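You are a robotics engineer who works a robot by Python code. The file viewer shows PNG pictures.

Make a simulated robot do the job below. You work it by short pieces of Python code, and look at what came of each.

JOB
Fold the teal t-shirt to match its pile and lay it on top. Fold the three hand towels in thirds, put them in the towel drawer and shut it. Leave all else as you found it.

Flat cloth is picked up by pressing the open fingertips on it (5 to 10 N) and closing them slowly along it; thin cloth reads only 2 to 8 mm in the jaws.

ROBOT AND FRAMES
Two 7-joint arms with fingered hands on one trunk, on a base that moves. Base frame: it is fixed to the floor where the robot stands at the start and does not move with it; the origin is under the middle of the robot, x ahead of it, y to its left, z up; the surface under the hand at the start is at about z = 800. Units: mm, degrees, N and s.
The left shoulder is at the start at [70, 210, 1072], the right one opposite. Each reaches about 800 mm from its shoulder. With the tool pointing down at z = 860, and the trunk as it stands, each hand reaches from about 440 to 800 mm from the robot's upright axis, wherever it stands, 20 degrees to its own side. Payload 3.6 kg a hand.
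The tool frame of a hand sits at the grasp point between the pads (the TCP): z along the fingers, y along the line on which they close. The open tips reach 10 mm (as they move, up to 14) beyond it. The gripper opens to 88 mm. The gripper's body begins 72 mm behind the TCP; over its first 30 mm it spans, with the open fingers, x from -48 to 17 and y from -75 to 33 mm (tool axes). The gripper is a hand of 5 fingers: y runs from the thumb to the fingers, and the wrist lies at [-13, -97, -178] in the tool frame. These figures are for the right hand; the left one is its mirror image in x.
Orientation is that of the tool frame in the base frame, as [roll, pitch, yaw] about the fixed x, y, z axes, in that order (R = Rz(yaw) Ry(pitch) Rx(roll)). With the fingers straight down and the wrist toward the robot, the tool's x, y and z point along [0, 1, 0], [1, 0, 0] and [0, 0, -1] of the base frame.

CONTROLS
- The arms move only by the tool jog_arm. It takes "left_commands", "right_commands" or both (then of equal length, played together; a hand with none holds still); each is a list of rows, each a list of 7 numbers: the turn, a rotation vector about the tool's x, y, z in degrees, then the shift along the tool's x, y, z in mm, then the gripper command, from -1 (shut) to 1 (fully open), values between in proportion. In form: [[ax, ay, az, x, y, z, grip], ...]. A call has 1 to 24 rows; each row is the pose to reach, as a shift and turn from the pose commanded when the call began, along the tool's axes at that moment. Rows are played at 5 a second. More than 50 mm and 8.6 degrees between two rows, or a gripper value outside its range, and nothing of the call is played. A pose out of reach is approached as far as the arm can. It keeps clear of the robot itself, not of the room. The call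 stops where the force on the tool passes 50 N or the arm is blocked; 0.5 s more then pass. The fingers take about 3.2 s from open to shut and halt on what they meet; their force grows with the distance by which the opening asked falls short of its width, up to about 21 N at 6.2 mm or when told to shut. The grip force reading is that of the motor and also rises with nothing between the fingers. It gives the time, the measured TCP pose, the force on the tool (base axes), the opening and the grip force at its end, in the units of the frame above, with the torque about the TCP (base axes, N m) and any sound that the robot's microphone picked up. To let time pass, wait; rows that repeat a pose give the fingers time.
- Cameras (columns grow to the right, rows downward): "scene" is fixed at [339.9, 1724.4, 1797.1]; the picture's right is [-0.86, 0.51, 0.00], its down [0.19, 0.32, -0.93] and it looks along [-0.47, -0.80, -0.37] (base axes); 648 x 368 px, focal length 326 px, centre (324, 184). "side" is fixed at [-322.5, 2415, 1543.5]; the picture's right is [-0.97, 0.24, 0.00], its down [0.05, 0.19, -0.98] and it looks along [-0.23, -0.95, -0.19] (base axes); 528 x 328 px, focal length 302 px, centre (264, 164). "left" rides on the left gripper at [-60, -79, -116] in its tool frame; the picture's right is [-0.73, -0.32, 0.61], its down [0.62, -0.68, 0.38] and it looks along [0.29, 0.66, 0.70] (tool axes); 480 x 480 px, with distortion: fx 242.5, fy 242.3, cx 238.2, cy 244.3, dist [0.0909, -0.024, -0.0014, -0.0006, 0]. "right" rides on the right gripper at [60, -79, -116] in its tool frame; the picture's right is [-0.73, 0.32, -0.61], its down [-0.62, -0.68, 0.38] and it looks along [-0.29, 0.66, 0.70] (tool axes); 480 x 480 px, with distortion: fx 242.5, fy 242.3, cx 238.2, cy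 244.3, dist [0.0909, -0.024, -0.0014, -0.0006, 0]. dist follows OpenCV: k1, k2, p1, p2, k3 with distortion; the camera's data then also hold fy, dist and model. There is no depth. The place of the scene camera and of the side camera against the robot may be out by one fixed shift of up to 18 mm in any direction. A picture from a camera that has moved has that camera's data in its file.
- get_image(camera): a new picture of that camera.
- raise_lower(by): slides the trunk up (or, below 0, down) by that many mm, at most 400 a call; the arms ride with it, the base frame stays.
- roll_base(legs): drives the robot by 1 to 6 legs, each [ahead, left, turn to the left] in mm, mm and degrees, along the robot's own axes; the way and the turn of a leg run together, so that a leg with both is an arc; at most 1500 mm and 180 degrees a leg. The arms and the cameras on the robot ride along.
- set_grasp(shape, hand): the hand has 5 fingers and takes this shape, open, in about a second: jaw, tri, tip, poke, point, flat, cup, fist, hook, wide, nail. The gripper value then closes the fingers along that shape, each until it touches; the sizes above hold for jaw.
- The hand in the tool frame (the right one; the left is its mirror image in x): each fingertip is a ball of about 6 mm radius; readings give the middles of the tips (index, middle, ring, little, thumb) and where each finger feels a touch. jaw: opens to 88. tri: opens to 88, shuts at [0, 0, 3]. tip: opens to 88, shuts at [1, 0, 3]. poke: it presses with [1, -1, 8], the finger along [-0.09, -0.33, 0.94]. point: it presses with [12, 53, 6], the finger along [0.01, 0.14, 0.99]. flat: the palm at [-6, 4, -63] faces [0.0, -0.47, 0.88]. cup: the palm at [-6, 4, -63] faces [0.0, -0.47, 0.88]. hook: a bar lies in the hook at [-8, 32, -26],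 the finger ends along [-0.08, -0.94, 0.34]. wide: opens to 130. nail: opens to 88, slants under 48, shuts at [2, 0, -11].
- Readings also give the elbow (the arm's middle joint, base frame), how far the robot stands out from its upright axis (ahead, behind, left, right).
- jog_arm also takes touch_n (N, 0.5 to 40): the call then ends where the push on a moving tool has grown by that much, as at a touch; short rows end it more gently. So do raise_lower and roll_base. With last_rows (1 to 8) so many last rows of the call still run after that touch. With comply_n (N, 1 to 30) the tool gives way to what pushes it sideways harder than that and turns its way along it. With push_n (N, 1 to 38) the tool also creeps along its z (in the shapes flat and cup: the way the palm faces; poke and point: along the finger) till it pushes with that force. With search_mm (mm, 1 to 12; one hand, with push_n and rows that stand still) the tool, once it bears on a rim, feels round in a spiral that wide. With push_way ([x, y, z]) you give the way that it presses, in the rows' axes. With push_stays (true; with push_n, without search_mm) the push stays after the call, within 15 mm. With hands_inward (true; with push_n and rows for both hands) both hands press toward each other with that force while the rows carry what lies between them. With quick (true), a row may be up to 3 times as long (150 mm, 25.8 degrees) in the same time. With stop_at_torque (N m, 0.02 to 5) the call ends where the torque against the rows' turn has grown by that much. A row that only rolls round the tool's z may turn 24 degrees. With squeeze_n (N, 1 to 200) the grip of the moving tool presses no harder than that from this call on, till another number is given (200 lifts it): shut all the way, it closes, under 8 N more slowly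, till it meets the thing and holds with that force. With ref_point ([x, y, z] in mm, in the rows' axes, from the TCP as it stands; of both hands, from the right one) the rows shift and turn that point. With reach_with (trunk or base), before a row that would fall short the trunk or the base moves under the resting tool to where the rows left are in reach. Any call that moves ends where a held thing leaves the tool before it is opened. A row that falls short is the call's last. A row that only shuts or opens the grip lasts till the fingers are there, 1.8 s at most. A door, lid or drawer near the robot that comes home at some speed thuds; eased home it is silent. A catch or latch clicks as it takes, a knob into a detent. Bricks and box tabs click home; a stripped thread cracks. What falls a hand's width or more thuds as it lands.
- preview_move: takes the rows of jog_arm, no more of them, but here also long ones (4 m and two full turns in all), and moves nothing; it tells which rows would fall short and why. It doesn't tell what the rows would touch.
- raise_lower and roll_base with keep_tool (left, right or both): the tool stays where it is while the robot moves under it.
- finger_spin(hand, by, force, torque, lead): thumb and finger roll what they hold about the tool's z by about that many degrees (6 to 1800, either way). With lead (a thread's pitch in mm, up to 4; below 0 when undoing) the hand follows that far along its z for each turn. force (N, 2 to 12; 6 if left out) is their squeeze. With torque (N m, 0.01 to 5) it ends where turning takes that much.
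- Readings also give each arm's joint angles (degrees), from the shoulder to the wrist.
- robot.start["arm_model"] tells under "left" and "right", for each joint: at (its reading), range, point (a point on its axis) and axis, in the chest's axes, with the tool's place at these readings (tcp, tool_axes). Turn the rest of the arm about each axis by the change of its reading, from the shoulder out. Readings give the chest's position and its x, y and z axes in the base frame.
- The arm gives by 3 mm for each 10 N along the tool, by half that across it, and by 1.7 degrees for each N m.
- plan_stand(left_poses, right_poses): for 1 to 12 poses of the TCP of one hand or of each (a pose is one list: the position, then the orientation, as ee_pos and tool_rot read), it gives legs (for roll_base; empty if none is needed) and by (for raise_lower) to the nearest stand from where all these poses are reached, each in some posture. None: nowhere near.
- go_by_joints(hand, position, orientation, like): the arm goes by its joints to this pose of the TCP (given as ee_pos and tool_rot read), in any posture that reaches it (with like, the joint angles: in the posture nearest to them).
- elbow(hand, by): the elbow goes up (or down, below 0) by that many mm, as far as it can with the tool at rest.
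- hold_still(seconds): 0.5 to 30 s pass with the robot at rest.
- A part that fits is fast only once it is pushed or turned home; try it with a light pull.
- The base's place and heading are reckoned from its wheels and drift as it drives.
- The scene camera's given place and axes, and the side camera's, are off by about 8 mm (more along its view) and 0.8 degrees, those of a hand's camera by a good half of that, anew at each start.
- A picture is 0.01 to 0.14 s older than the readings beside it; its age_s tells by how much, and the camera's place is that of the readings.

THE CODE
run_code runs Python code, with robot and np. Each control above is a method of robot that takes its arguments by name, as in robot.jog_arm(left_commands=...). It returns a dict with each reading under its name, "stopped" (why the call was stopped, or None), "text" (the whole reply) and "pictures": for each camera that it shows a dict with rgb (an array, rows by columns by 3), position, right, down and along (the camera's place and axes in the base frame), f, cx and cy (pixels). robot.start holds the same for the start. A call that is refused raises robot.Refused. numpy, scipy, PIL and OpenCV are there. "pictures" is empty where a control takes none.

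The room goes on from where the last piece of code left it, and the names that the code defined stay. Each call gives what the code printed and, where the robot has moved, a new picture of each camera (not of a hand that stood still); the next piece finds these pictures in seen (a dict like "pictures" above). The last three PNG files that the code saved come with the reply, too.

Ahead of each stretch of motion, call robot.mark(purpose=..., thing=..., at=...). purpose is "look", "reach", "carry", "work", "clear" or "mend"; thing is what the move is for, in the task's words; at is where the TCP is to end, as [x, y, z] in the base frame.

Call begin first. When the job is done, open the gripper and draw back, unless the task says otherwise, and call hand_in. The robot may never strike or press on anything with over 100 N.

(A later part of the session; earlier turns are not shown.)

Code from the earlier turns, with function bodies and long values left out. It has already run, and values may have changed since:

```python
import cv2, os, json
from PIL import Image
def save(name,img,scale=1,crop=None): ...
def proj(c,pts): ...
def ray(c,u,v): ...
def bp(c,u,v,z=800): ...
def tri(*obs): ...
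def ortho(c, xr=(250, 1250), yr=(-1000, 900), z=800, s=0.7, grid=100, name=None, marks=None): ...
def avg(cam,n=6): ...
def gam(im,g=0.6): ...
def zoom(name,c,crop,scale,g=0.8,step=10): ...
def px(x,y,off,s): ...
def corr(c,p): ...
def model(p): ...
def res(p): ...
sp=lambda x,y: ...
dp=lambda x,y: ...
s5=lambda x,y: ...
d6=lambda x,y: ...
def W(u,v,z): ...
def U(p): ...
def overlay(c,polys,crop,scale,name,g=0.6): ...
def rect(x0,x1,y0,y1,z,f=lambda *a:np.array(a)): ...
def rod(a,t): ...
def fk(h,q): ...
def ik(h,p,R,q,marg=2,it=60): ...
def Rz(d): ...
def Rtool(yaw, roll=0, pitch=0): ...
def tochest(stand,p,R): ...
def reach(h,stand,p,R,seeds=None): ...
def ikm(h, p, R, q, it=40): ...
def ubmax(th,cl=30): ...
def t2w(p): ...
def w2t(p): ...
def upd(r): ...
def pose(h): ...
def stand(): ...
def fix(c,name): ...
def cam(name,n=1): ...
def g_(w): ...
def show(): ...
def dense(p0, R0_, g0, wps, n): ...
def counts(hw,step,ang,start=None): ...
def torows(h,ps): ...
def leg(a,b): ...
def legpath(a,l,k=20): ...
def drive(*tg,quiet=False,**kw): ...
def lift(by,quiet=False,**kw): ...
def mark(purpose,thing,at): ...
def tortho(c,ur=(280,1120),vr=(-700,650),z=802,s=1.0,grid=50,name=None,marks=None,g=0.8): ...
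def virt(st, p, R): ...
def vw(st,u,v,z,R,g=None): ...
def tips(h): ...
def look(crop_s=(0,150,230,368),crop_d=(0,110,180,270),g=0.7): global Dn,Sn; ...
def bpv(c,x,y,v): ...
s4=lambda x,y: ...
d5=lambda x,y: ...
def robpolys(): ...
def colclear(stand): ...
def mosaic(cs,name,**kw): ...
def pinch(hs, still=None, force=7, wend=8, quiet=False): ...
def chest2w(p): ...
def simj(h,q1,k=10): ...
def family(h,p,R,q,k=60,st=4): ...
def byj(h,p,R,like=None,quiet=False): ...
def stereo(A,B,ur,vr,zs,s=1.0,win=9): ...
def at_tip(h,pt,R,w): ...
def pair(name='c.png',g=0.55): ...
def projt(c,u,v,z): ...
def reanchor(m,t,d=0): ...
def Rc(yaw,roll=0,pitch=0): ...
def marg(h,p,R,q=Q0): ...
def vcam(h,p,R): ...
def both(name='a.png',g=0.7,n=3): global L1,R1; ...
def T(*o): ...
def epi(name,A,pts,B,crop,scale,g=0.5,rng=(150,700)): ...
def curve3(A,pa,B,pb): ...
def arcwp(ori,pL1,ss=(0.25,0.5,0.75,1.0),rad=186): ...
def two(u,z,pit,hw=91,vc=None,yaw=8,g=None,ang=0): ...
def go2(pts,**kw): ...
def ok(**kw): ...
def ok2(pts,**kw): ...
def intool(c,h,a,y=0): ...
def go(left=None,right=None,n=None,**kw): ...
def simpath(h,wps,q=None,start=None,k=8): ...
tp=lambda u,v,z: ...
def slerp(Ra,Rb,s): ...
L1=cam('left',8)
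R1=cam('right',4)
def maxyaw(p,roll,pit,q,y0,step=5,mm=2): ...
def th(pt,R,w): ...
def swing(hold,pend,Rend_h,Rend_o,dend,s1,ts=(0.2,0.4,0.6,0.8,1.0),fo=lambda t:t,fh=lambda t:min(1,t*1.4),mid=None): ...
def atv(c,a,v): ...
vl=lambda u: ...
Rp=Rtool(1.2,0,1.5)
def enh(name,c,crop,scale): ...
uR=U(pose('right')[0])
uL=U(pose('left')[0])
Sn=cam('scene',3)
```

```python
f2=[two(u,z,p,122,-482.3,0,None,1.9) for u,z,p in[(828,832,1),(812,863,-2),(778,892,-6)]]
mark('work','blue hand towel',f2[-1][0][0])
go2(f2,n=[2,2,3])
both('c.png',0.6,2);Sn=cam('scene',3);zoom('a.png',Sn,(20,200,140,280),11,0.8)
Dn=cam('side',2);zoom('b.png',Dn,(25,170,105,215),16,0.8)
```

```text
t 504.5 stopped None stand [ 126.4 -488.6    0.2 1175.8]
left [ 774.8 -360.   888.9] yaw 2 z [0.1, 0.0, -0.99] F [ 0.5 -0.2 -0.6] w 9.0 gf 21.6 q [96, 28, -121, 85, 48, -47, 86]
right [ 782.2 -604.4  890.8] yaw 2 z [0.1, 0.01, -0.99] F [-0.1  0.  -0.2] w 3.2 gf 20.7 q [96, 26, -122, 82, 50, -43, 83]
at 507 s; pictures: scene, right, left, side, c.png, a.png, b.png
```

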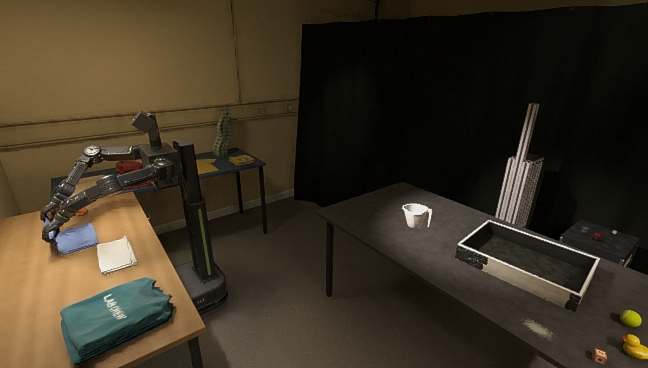

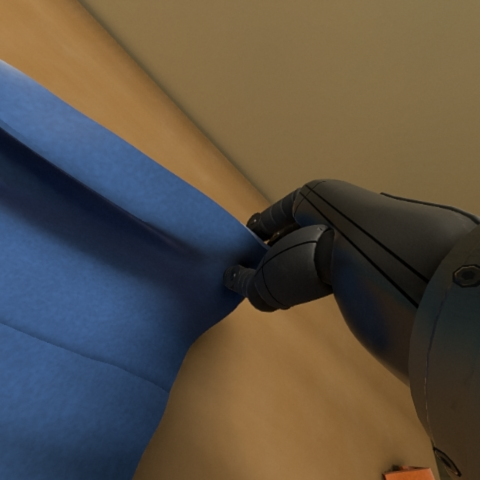

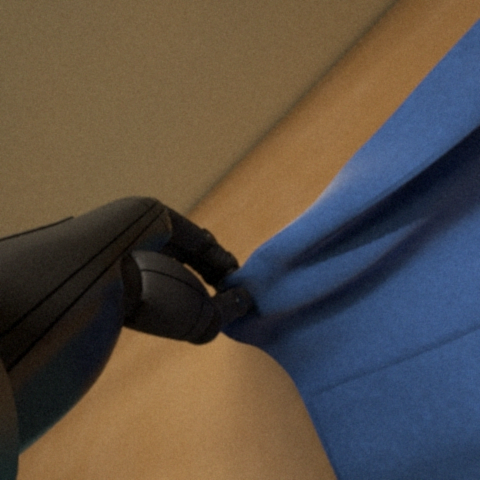

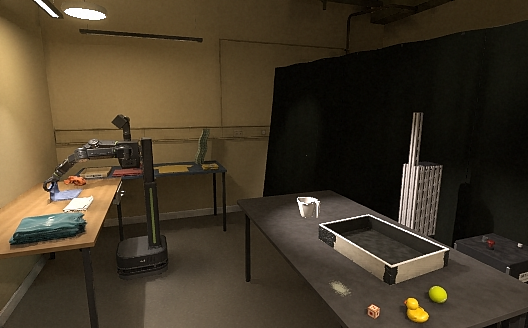

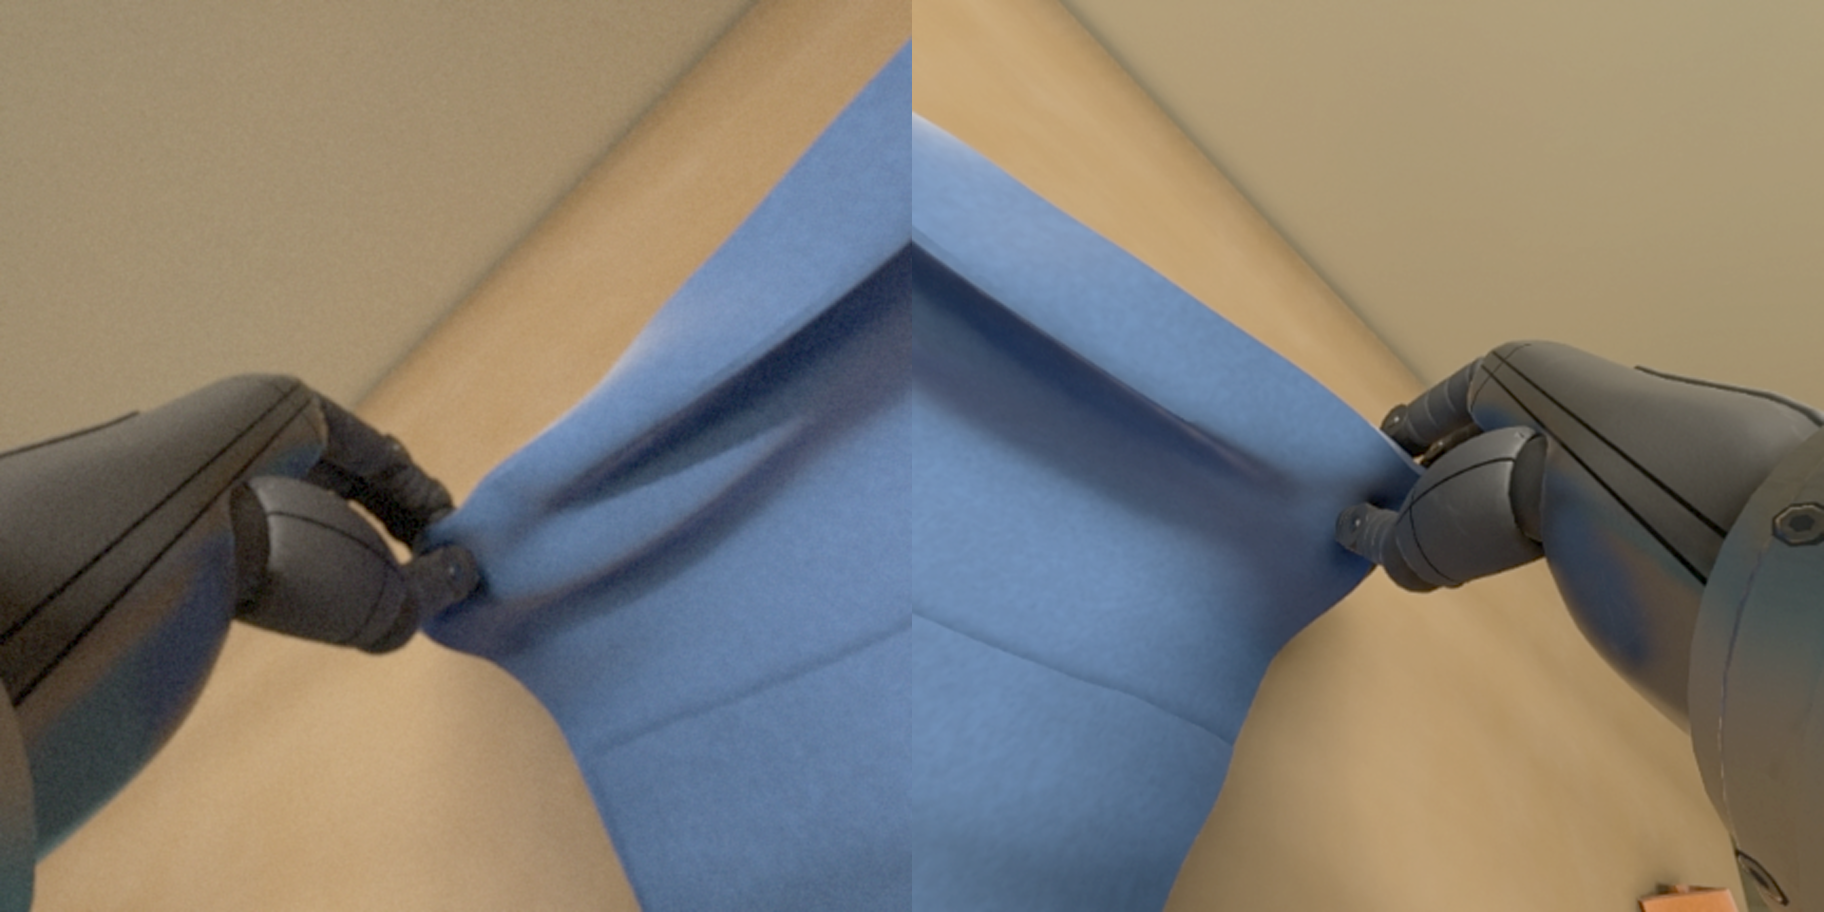

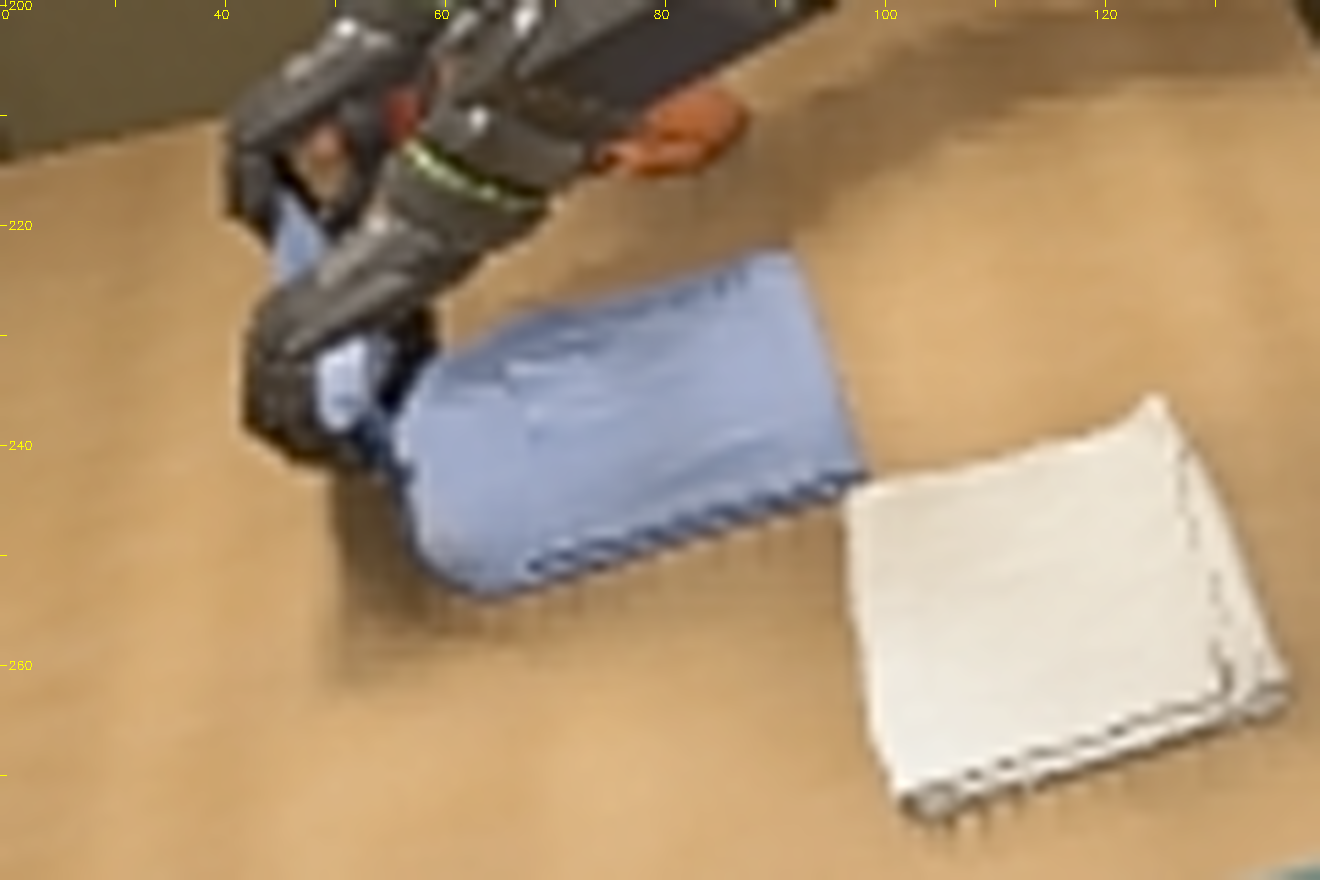

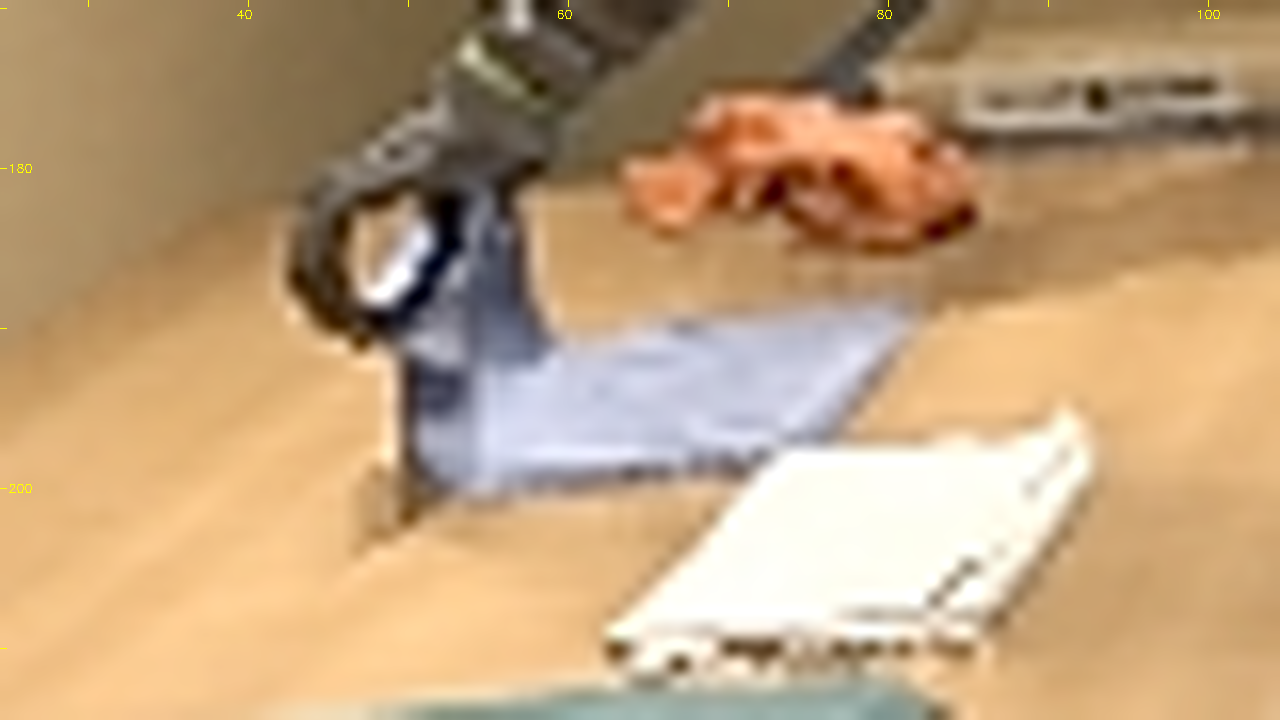

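```python
f2=[two(u,z,p,122,v,0,None,2.0) for u,z,p,v in[(741,903,-10,-483),(701,892,-16,-484),(671,866,-21,-485),(652,838,-25,-485.5)]]
mark('work','blue hand towel',f2[-1][0][0])
go2(f2,n=[2,2,3,3])
both('c.png',0.6,2);Sn=cam('scene',3);zoom('a.png',Sn,(20,200,140,280),11,0.8)
Dn=cam('side',2);zoom('b.png',Dn,(25,170,105,215),16,0.8)
```

```text
t 510.1 stopped None stand [ 126.4 -488.6    0.2 1174.9]
left [ 646.2 -363.1  838.2] yaw 2 z [0.42, 0.01, -0.91] F [ 1.7  0.3 -0.2] w 8.9 gf 21.0 q [82, 37, -125, 116, -2, -76, 119]
right [ 655.1 -607.8  837.7] yaw 2 z [0.43, 0.01, -0.9] F [-0.1  0.  -0.4] w 2.6 gf 21.1 q [83, 36, -125, 114, -3, -72, 118]
at 510 s; pictures: scene, right, left, side, c.png, a.png, b.png
```

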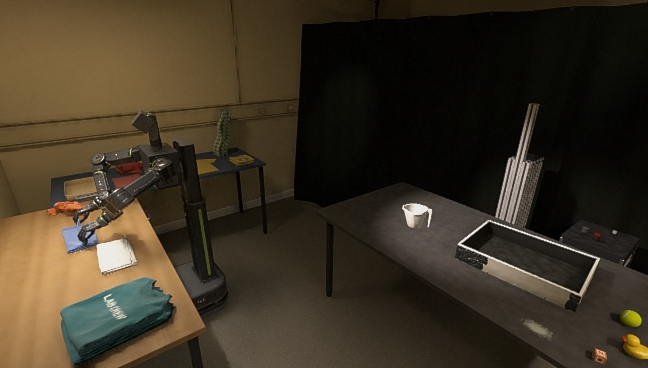

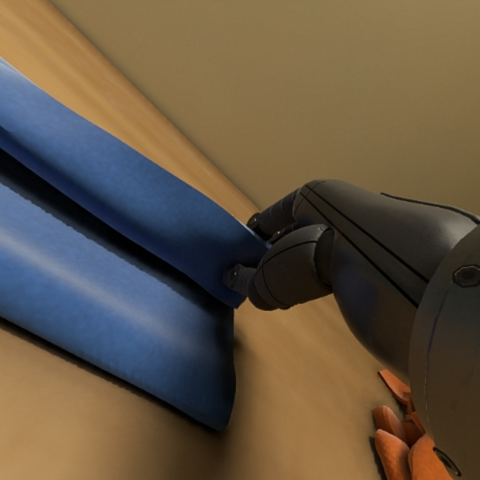

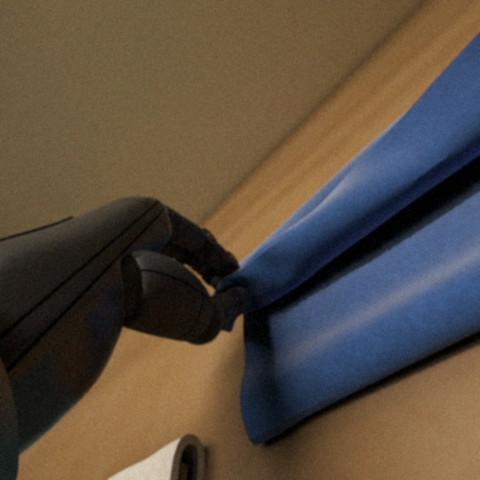

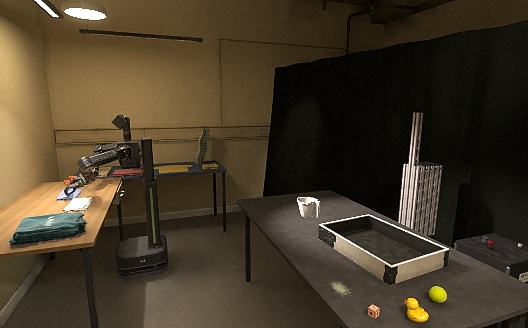

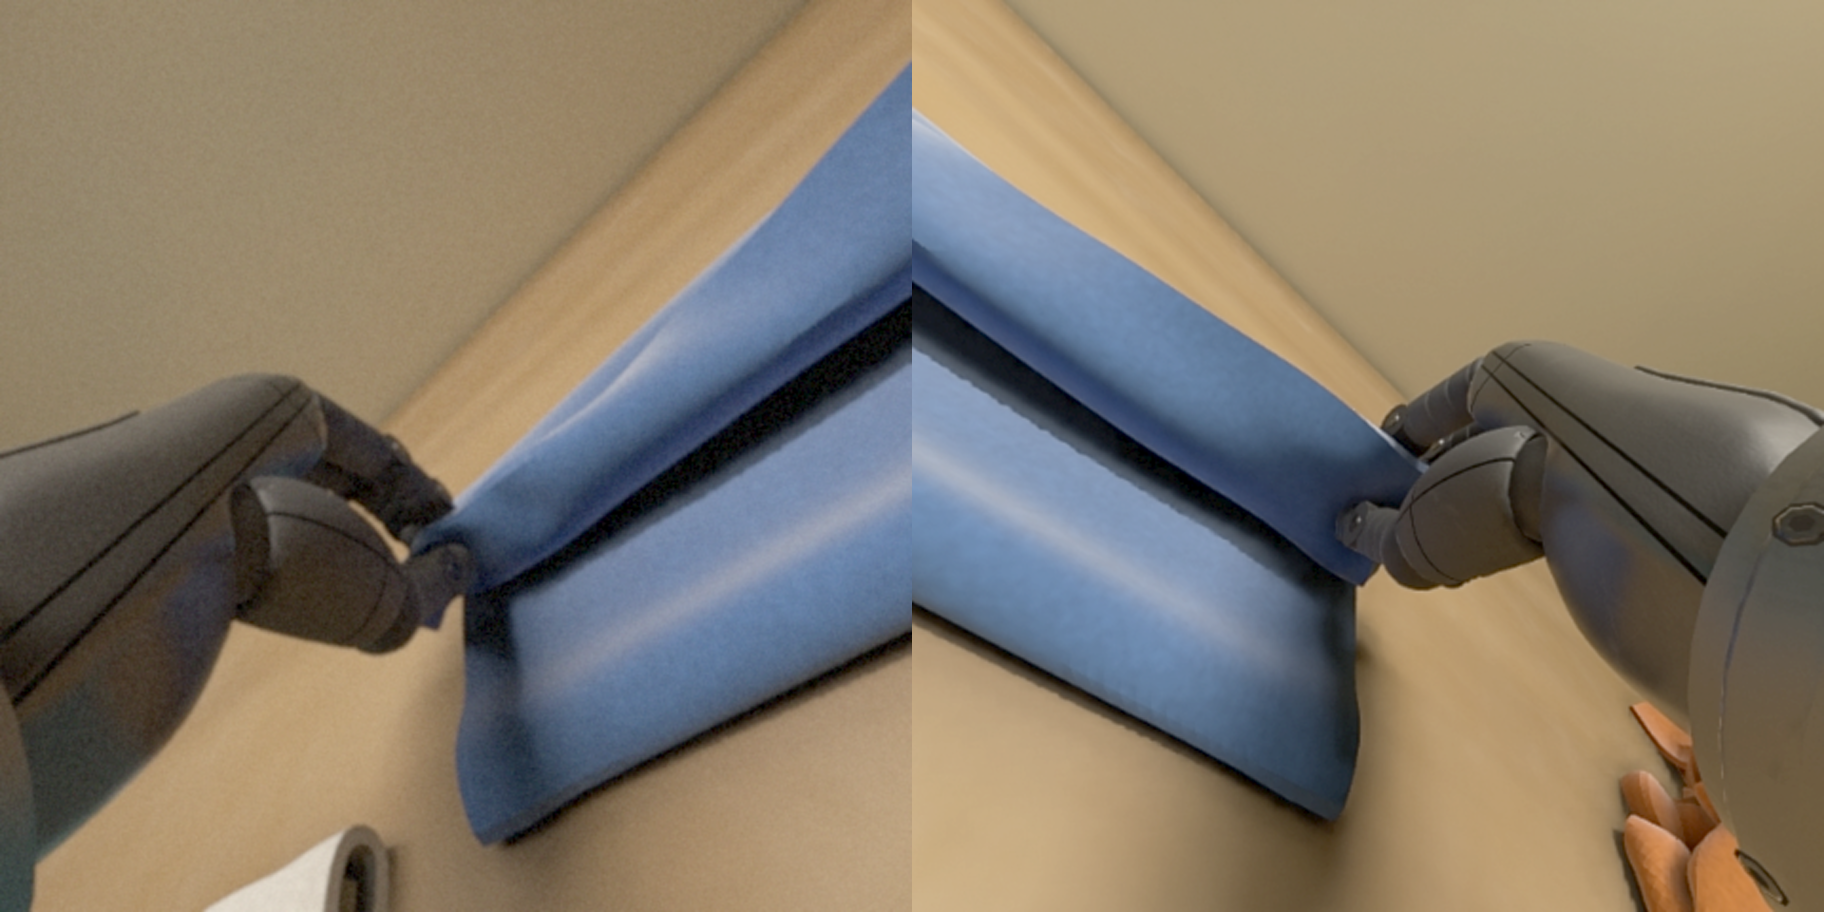

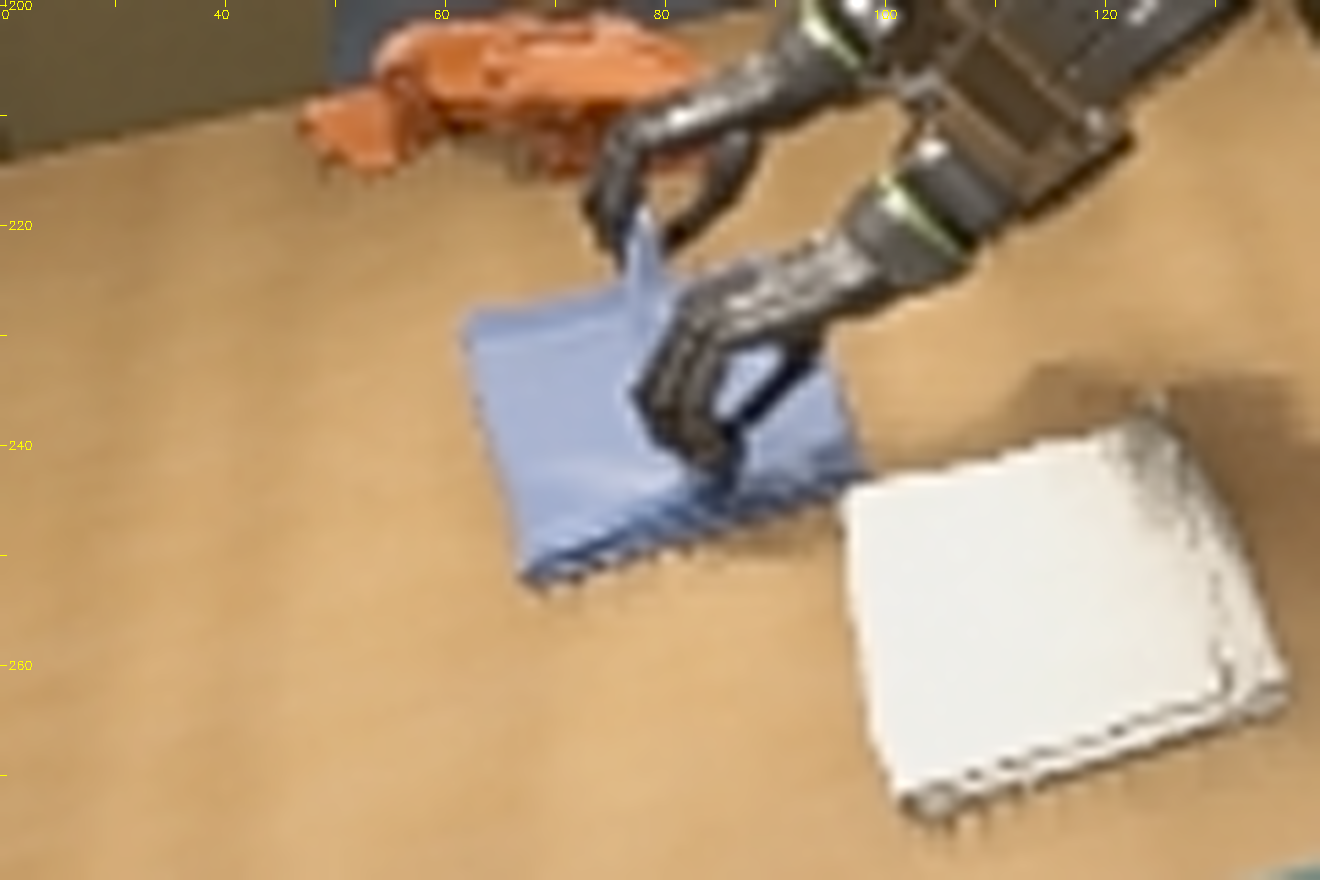

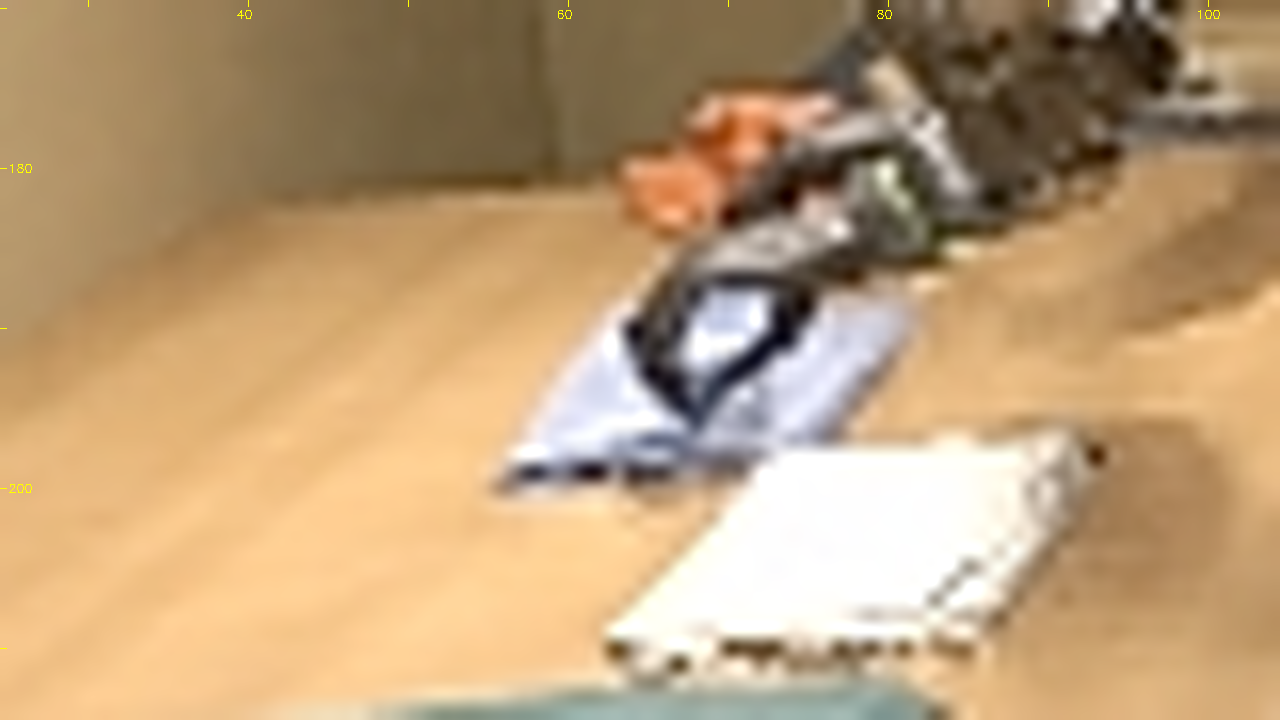

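```python
print('near',U(bp(Sn,98.3,242.3,808)).round(),'far',U(bp(Sn,66.3,251.5,810)).round(),U(bp(Sn,61.5,229,815)).round())
print('near by hands',U(bp(L1,258,444,803)).round(),U(bp(R1,224,432,803)).round())
rel=[two(635,838,-12,122,-485.5,0,g_(46),2.0)]
mark('clear','blue hand towel',rel[-1][0][0])
go2(rel,n=[8])
both('c.png',0.6,2);Sn=cam('scene',3);zoom('a.png',Sn,(20,200,140,280),11,0.8)
```

```text
near [ 591. -338.  808.] far [ 735. -329.  810.] [ 752. -629.  815.]
near by hands [ 591. -339.  803.] [ 601. -642.  803.]
t 512.4 stopped None stand [ 126.4 -488.6    0.2 1174.9]
left [ 631.2 -363.9  838.6] yaw 2 z [0.21, 0.01, -0.98] F [ 0.8  0.2 -0.3] w 44.8 gf 0.0 q [86, 38, -122, 118, 16, -70, 111]
right [ 639.6 -607.8  838.3] yaw 2 z [0.2, 0.01, -0.98] F [ 0.3 -0.4 -0.6] w 44.2 gf 0.0 q [88, 38, -124, 116, 16, -65, 109]
at 513 s; pictures: scene, right, left, side, c.png, a.png
```

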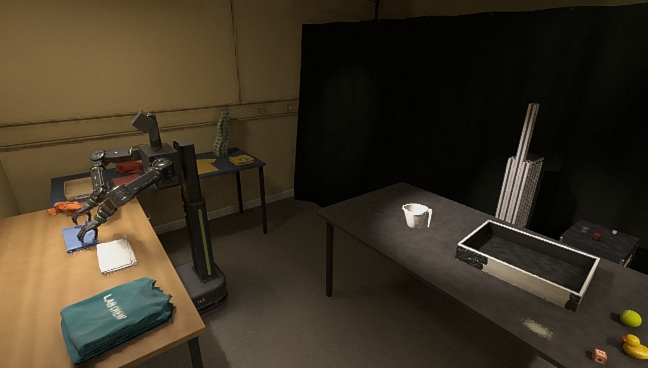

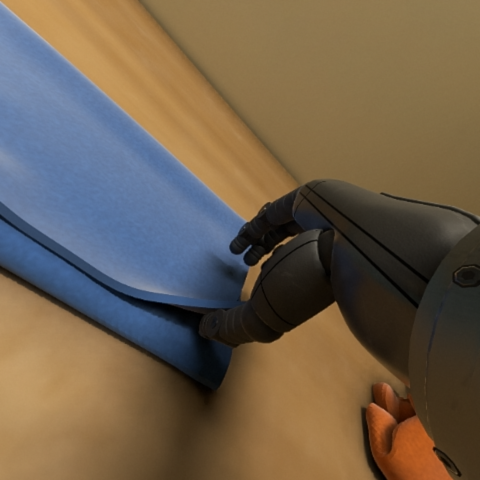

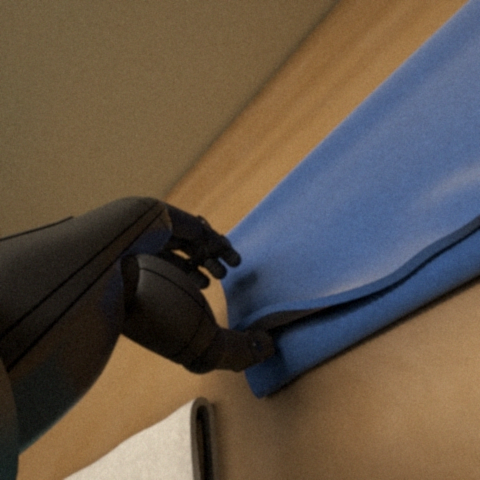

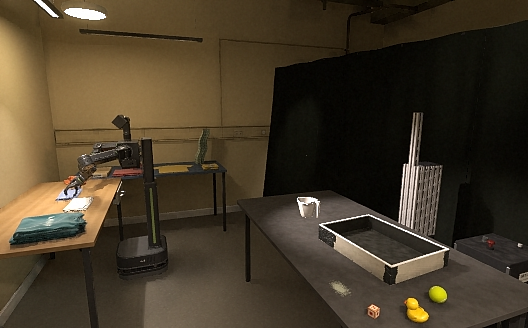

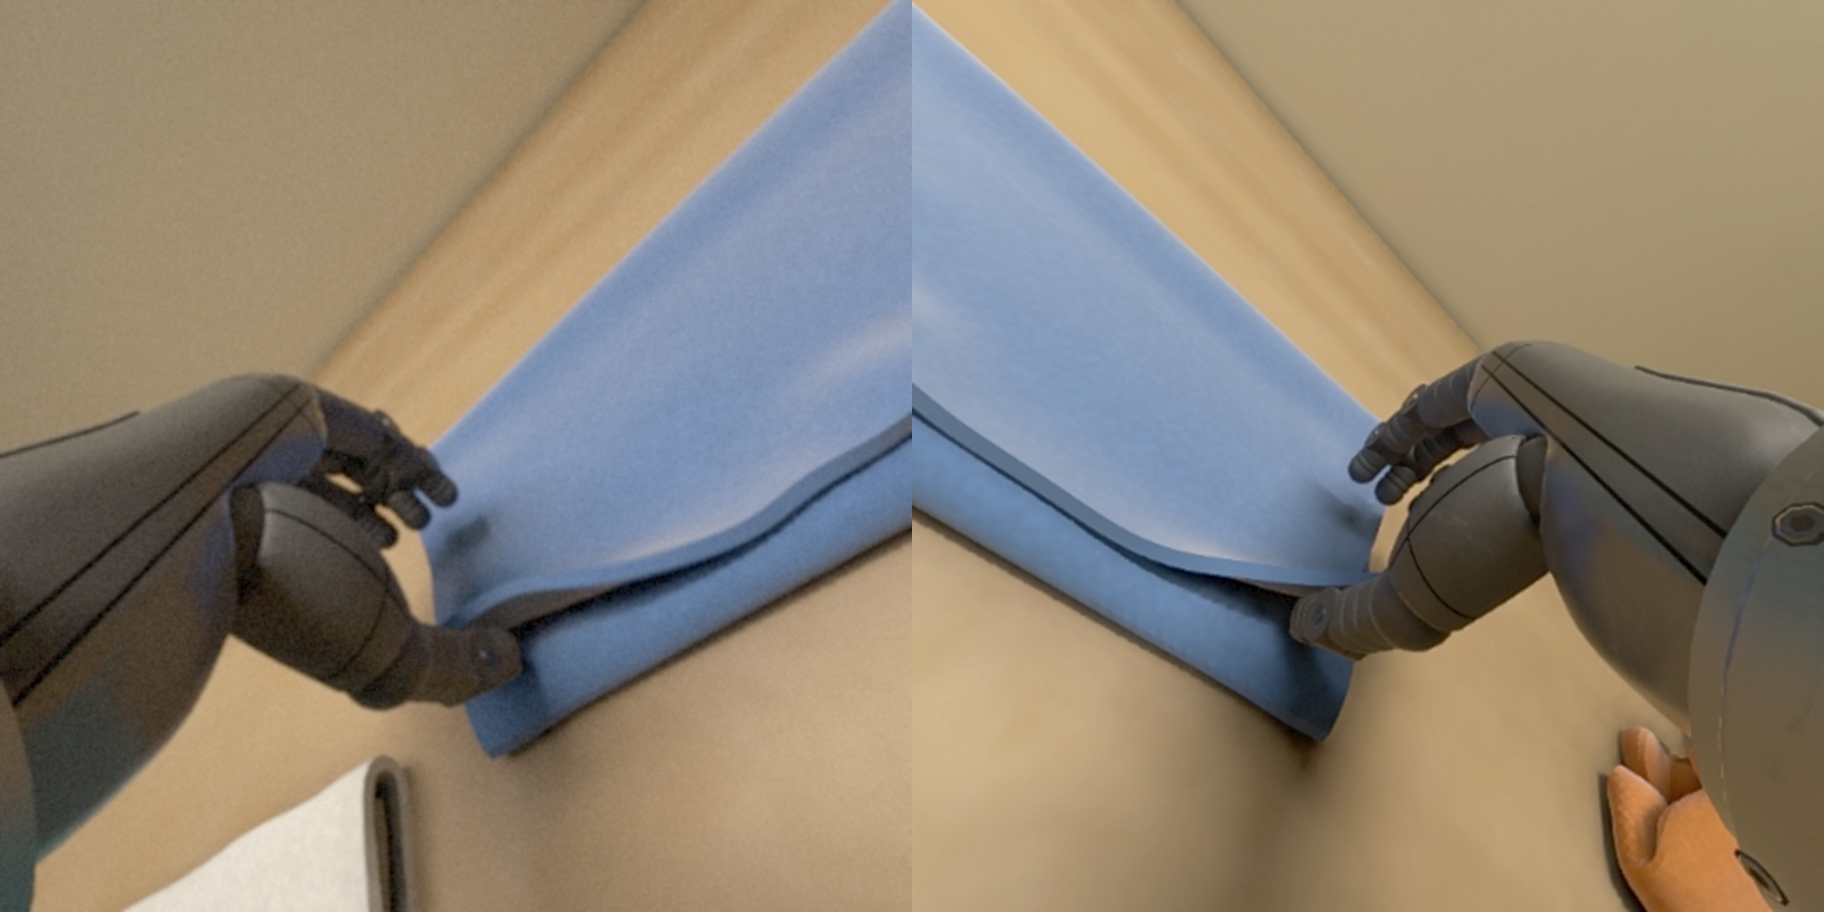

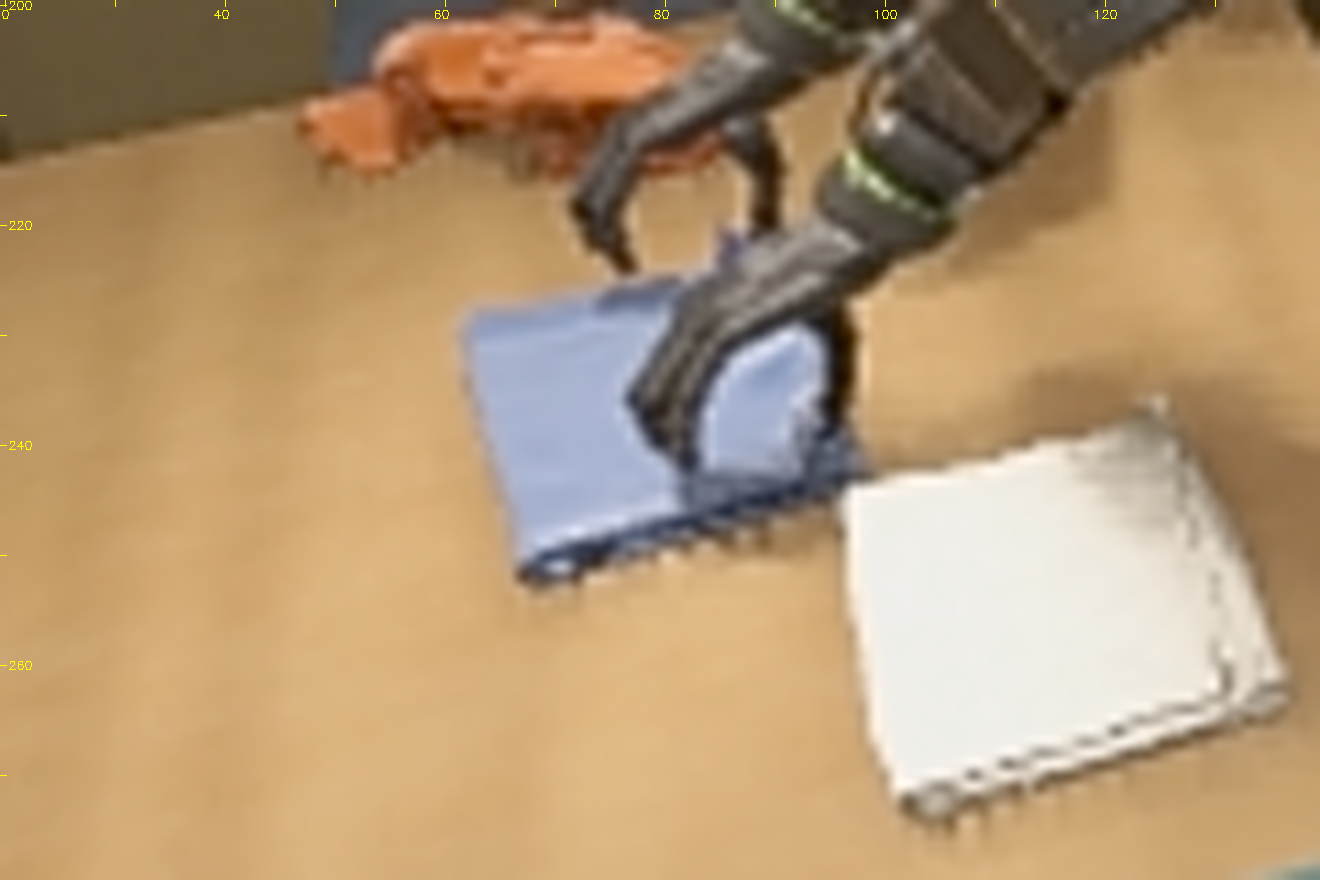

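```python
rel=[two(607,840,-3,122,-485.5,0,g_(50),2.0),two(590,880,0,122,-486,0,g_(50),1),two(590,960,0,122,-486,0,g_(50),0)]
mark('clear','blue hand towel',rel[-1][0][0])
go2(rel,n=[3,2,3])
both('c.png',0.6,3);Sn=cam('scene',3);zoom('a.png',Sn,(20,190,140,280),11,0.8)
zoom('b.png',R1,(240,260,440,440),6,0.7)
```

```text
t 514.9 stopped None stand [ 126.4 -488.6    0.2 1175. ]
left [ 589.6 -363.9  959.4] yaw -0 z [-0.0, -0.0, -1.0] F [-0.1  0.8 -0.2] w 49.6 gf 0.0 q [107, 45, -116, 130, 51, -71, 96]
right [ 589.9 -607.8  959.8] yaw 0 z [0.01, 0.0, -1.0] F [-0.1 -0.5 -0.1] w 50.2 gf 0.0 q [107, 43, -117, 130, 51, -71, 97]
at 515 s; pictures: scene, right, left, side, c.png, a.png, b.png
```

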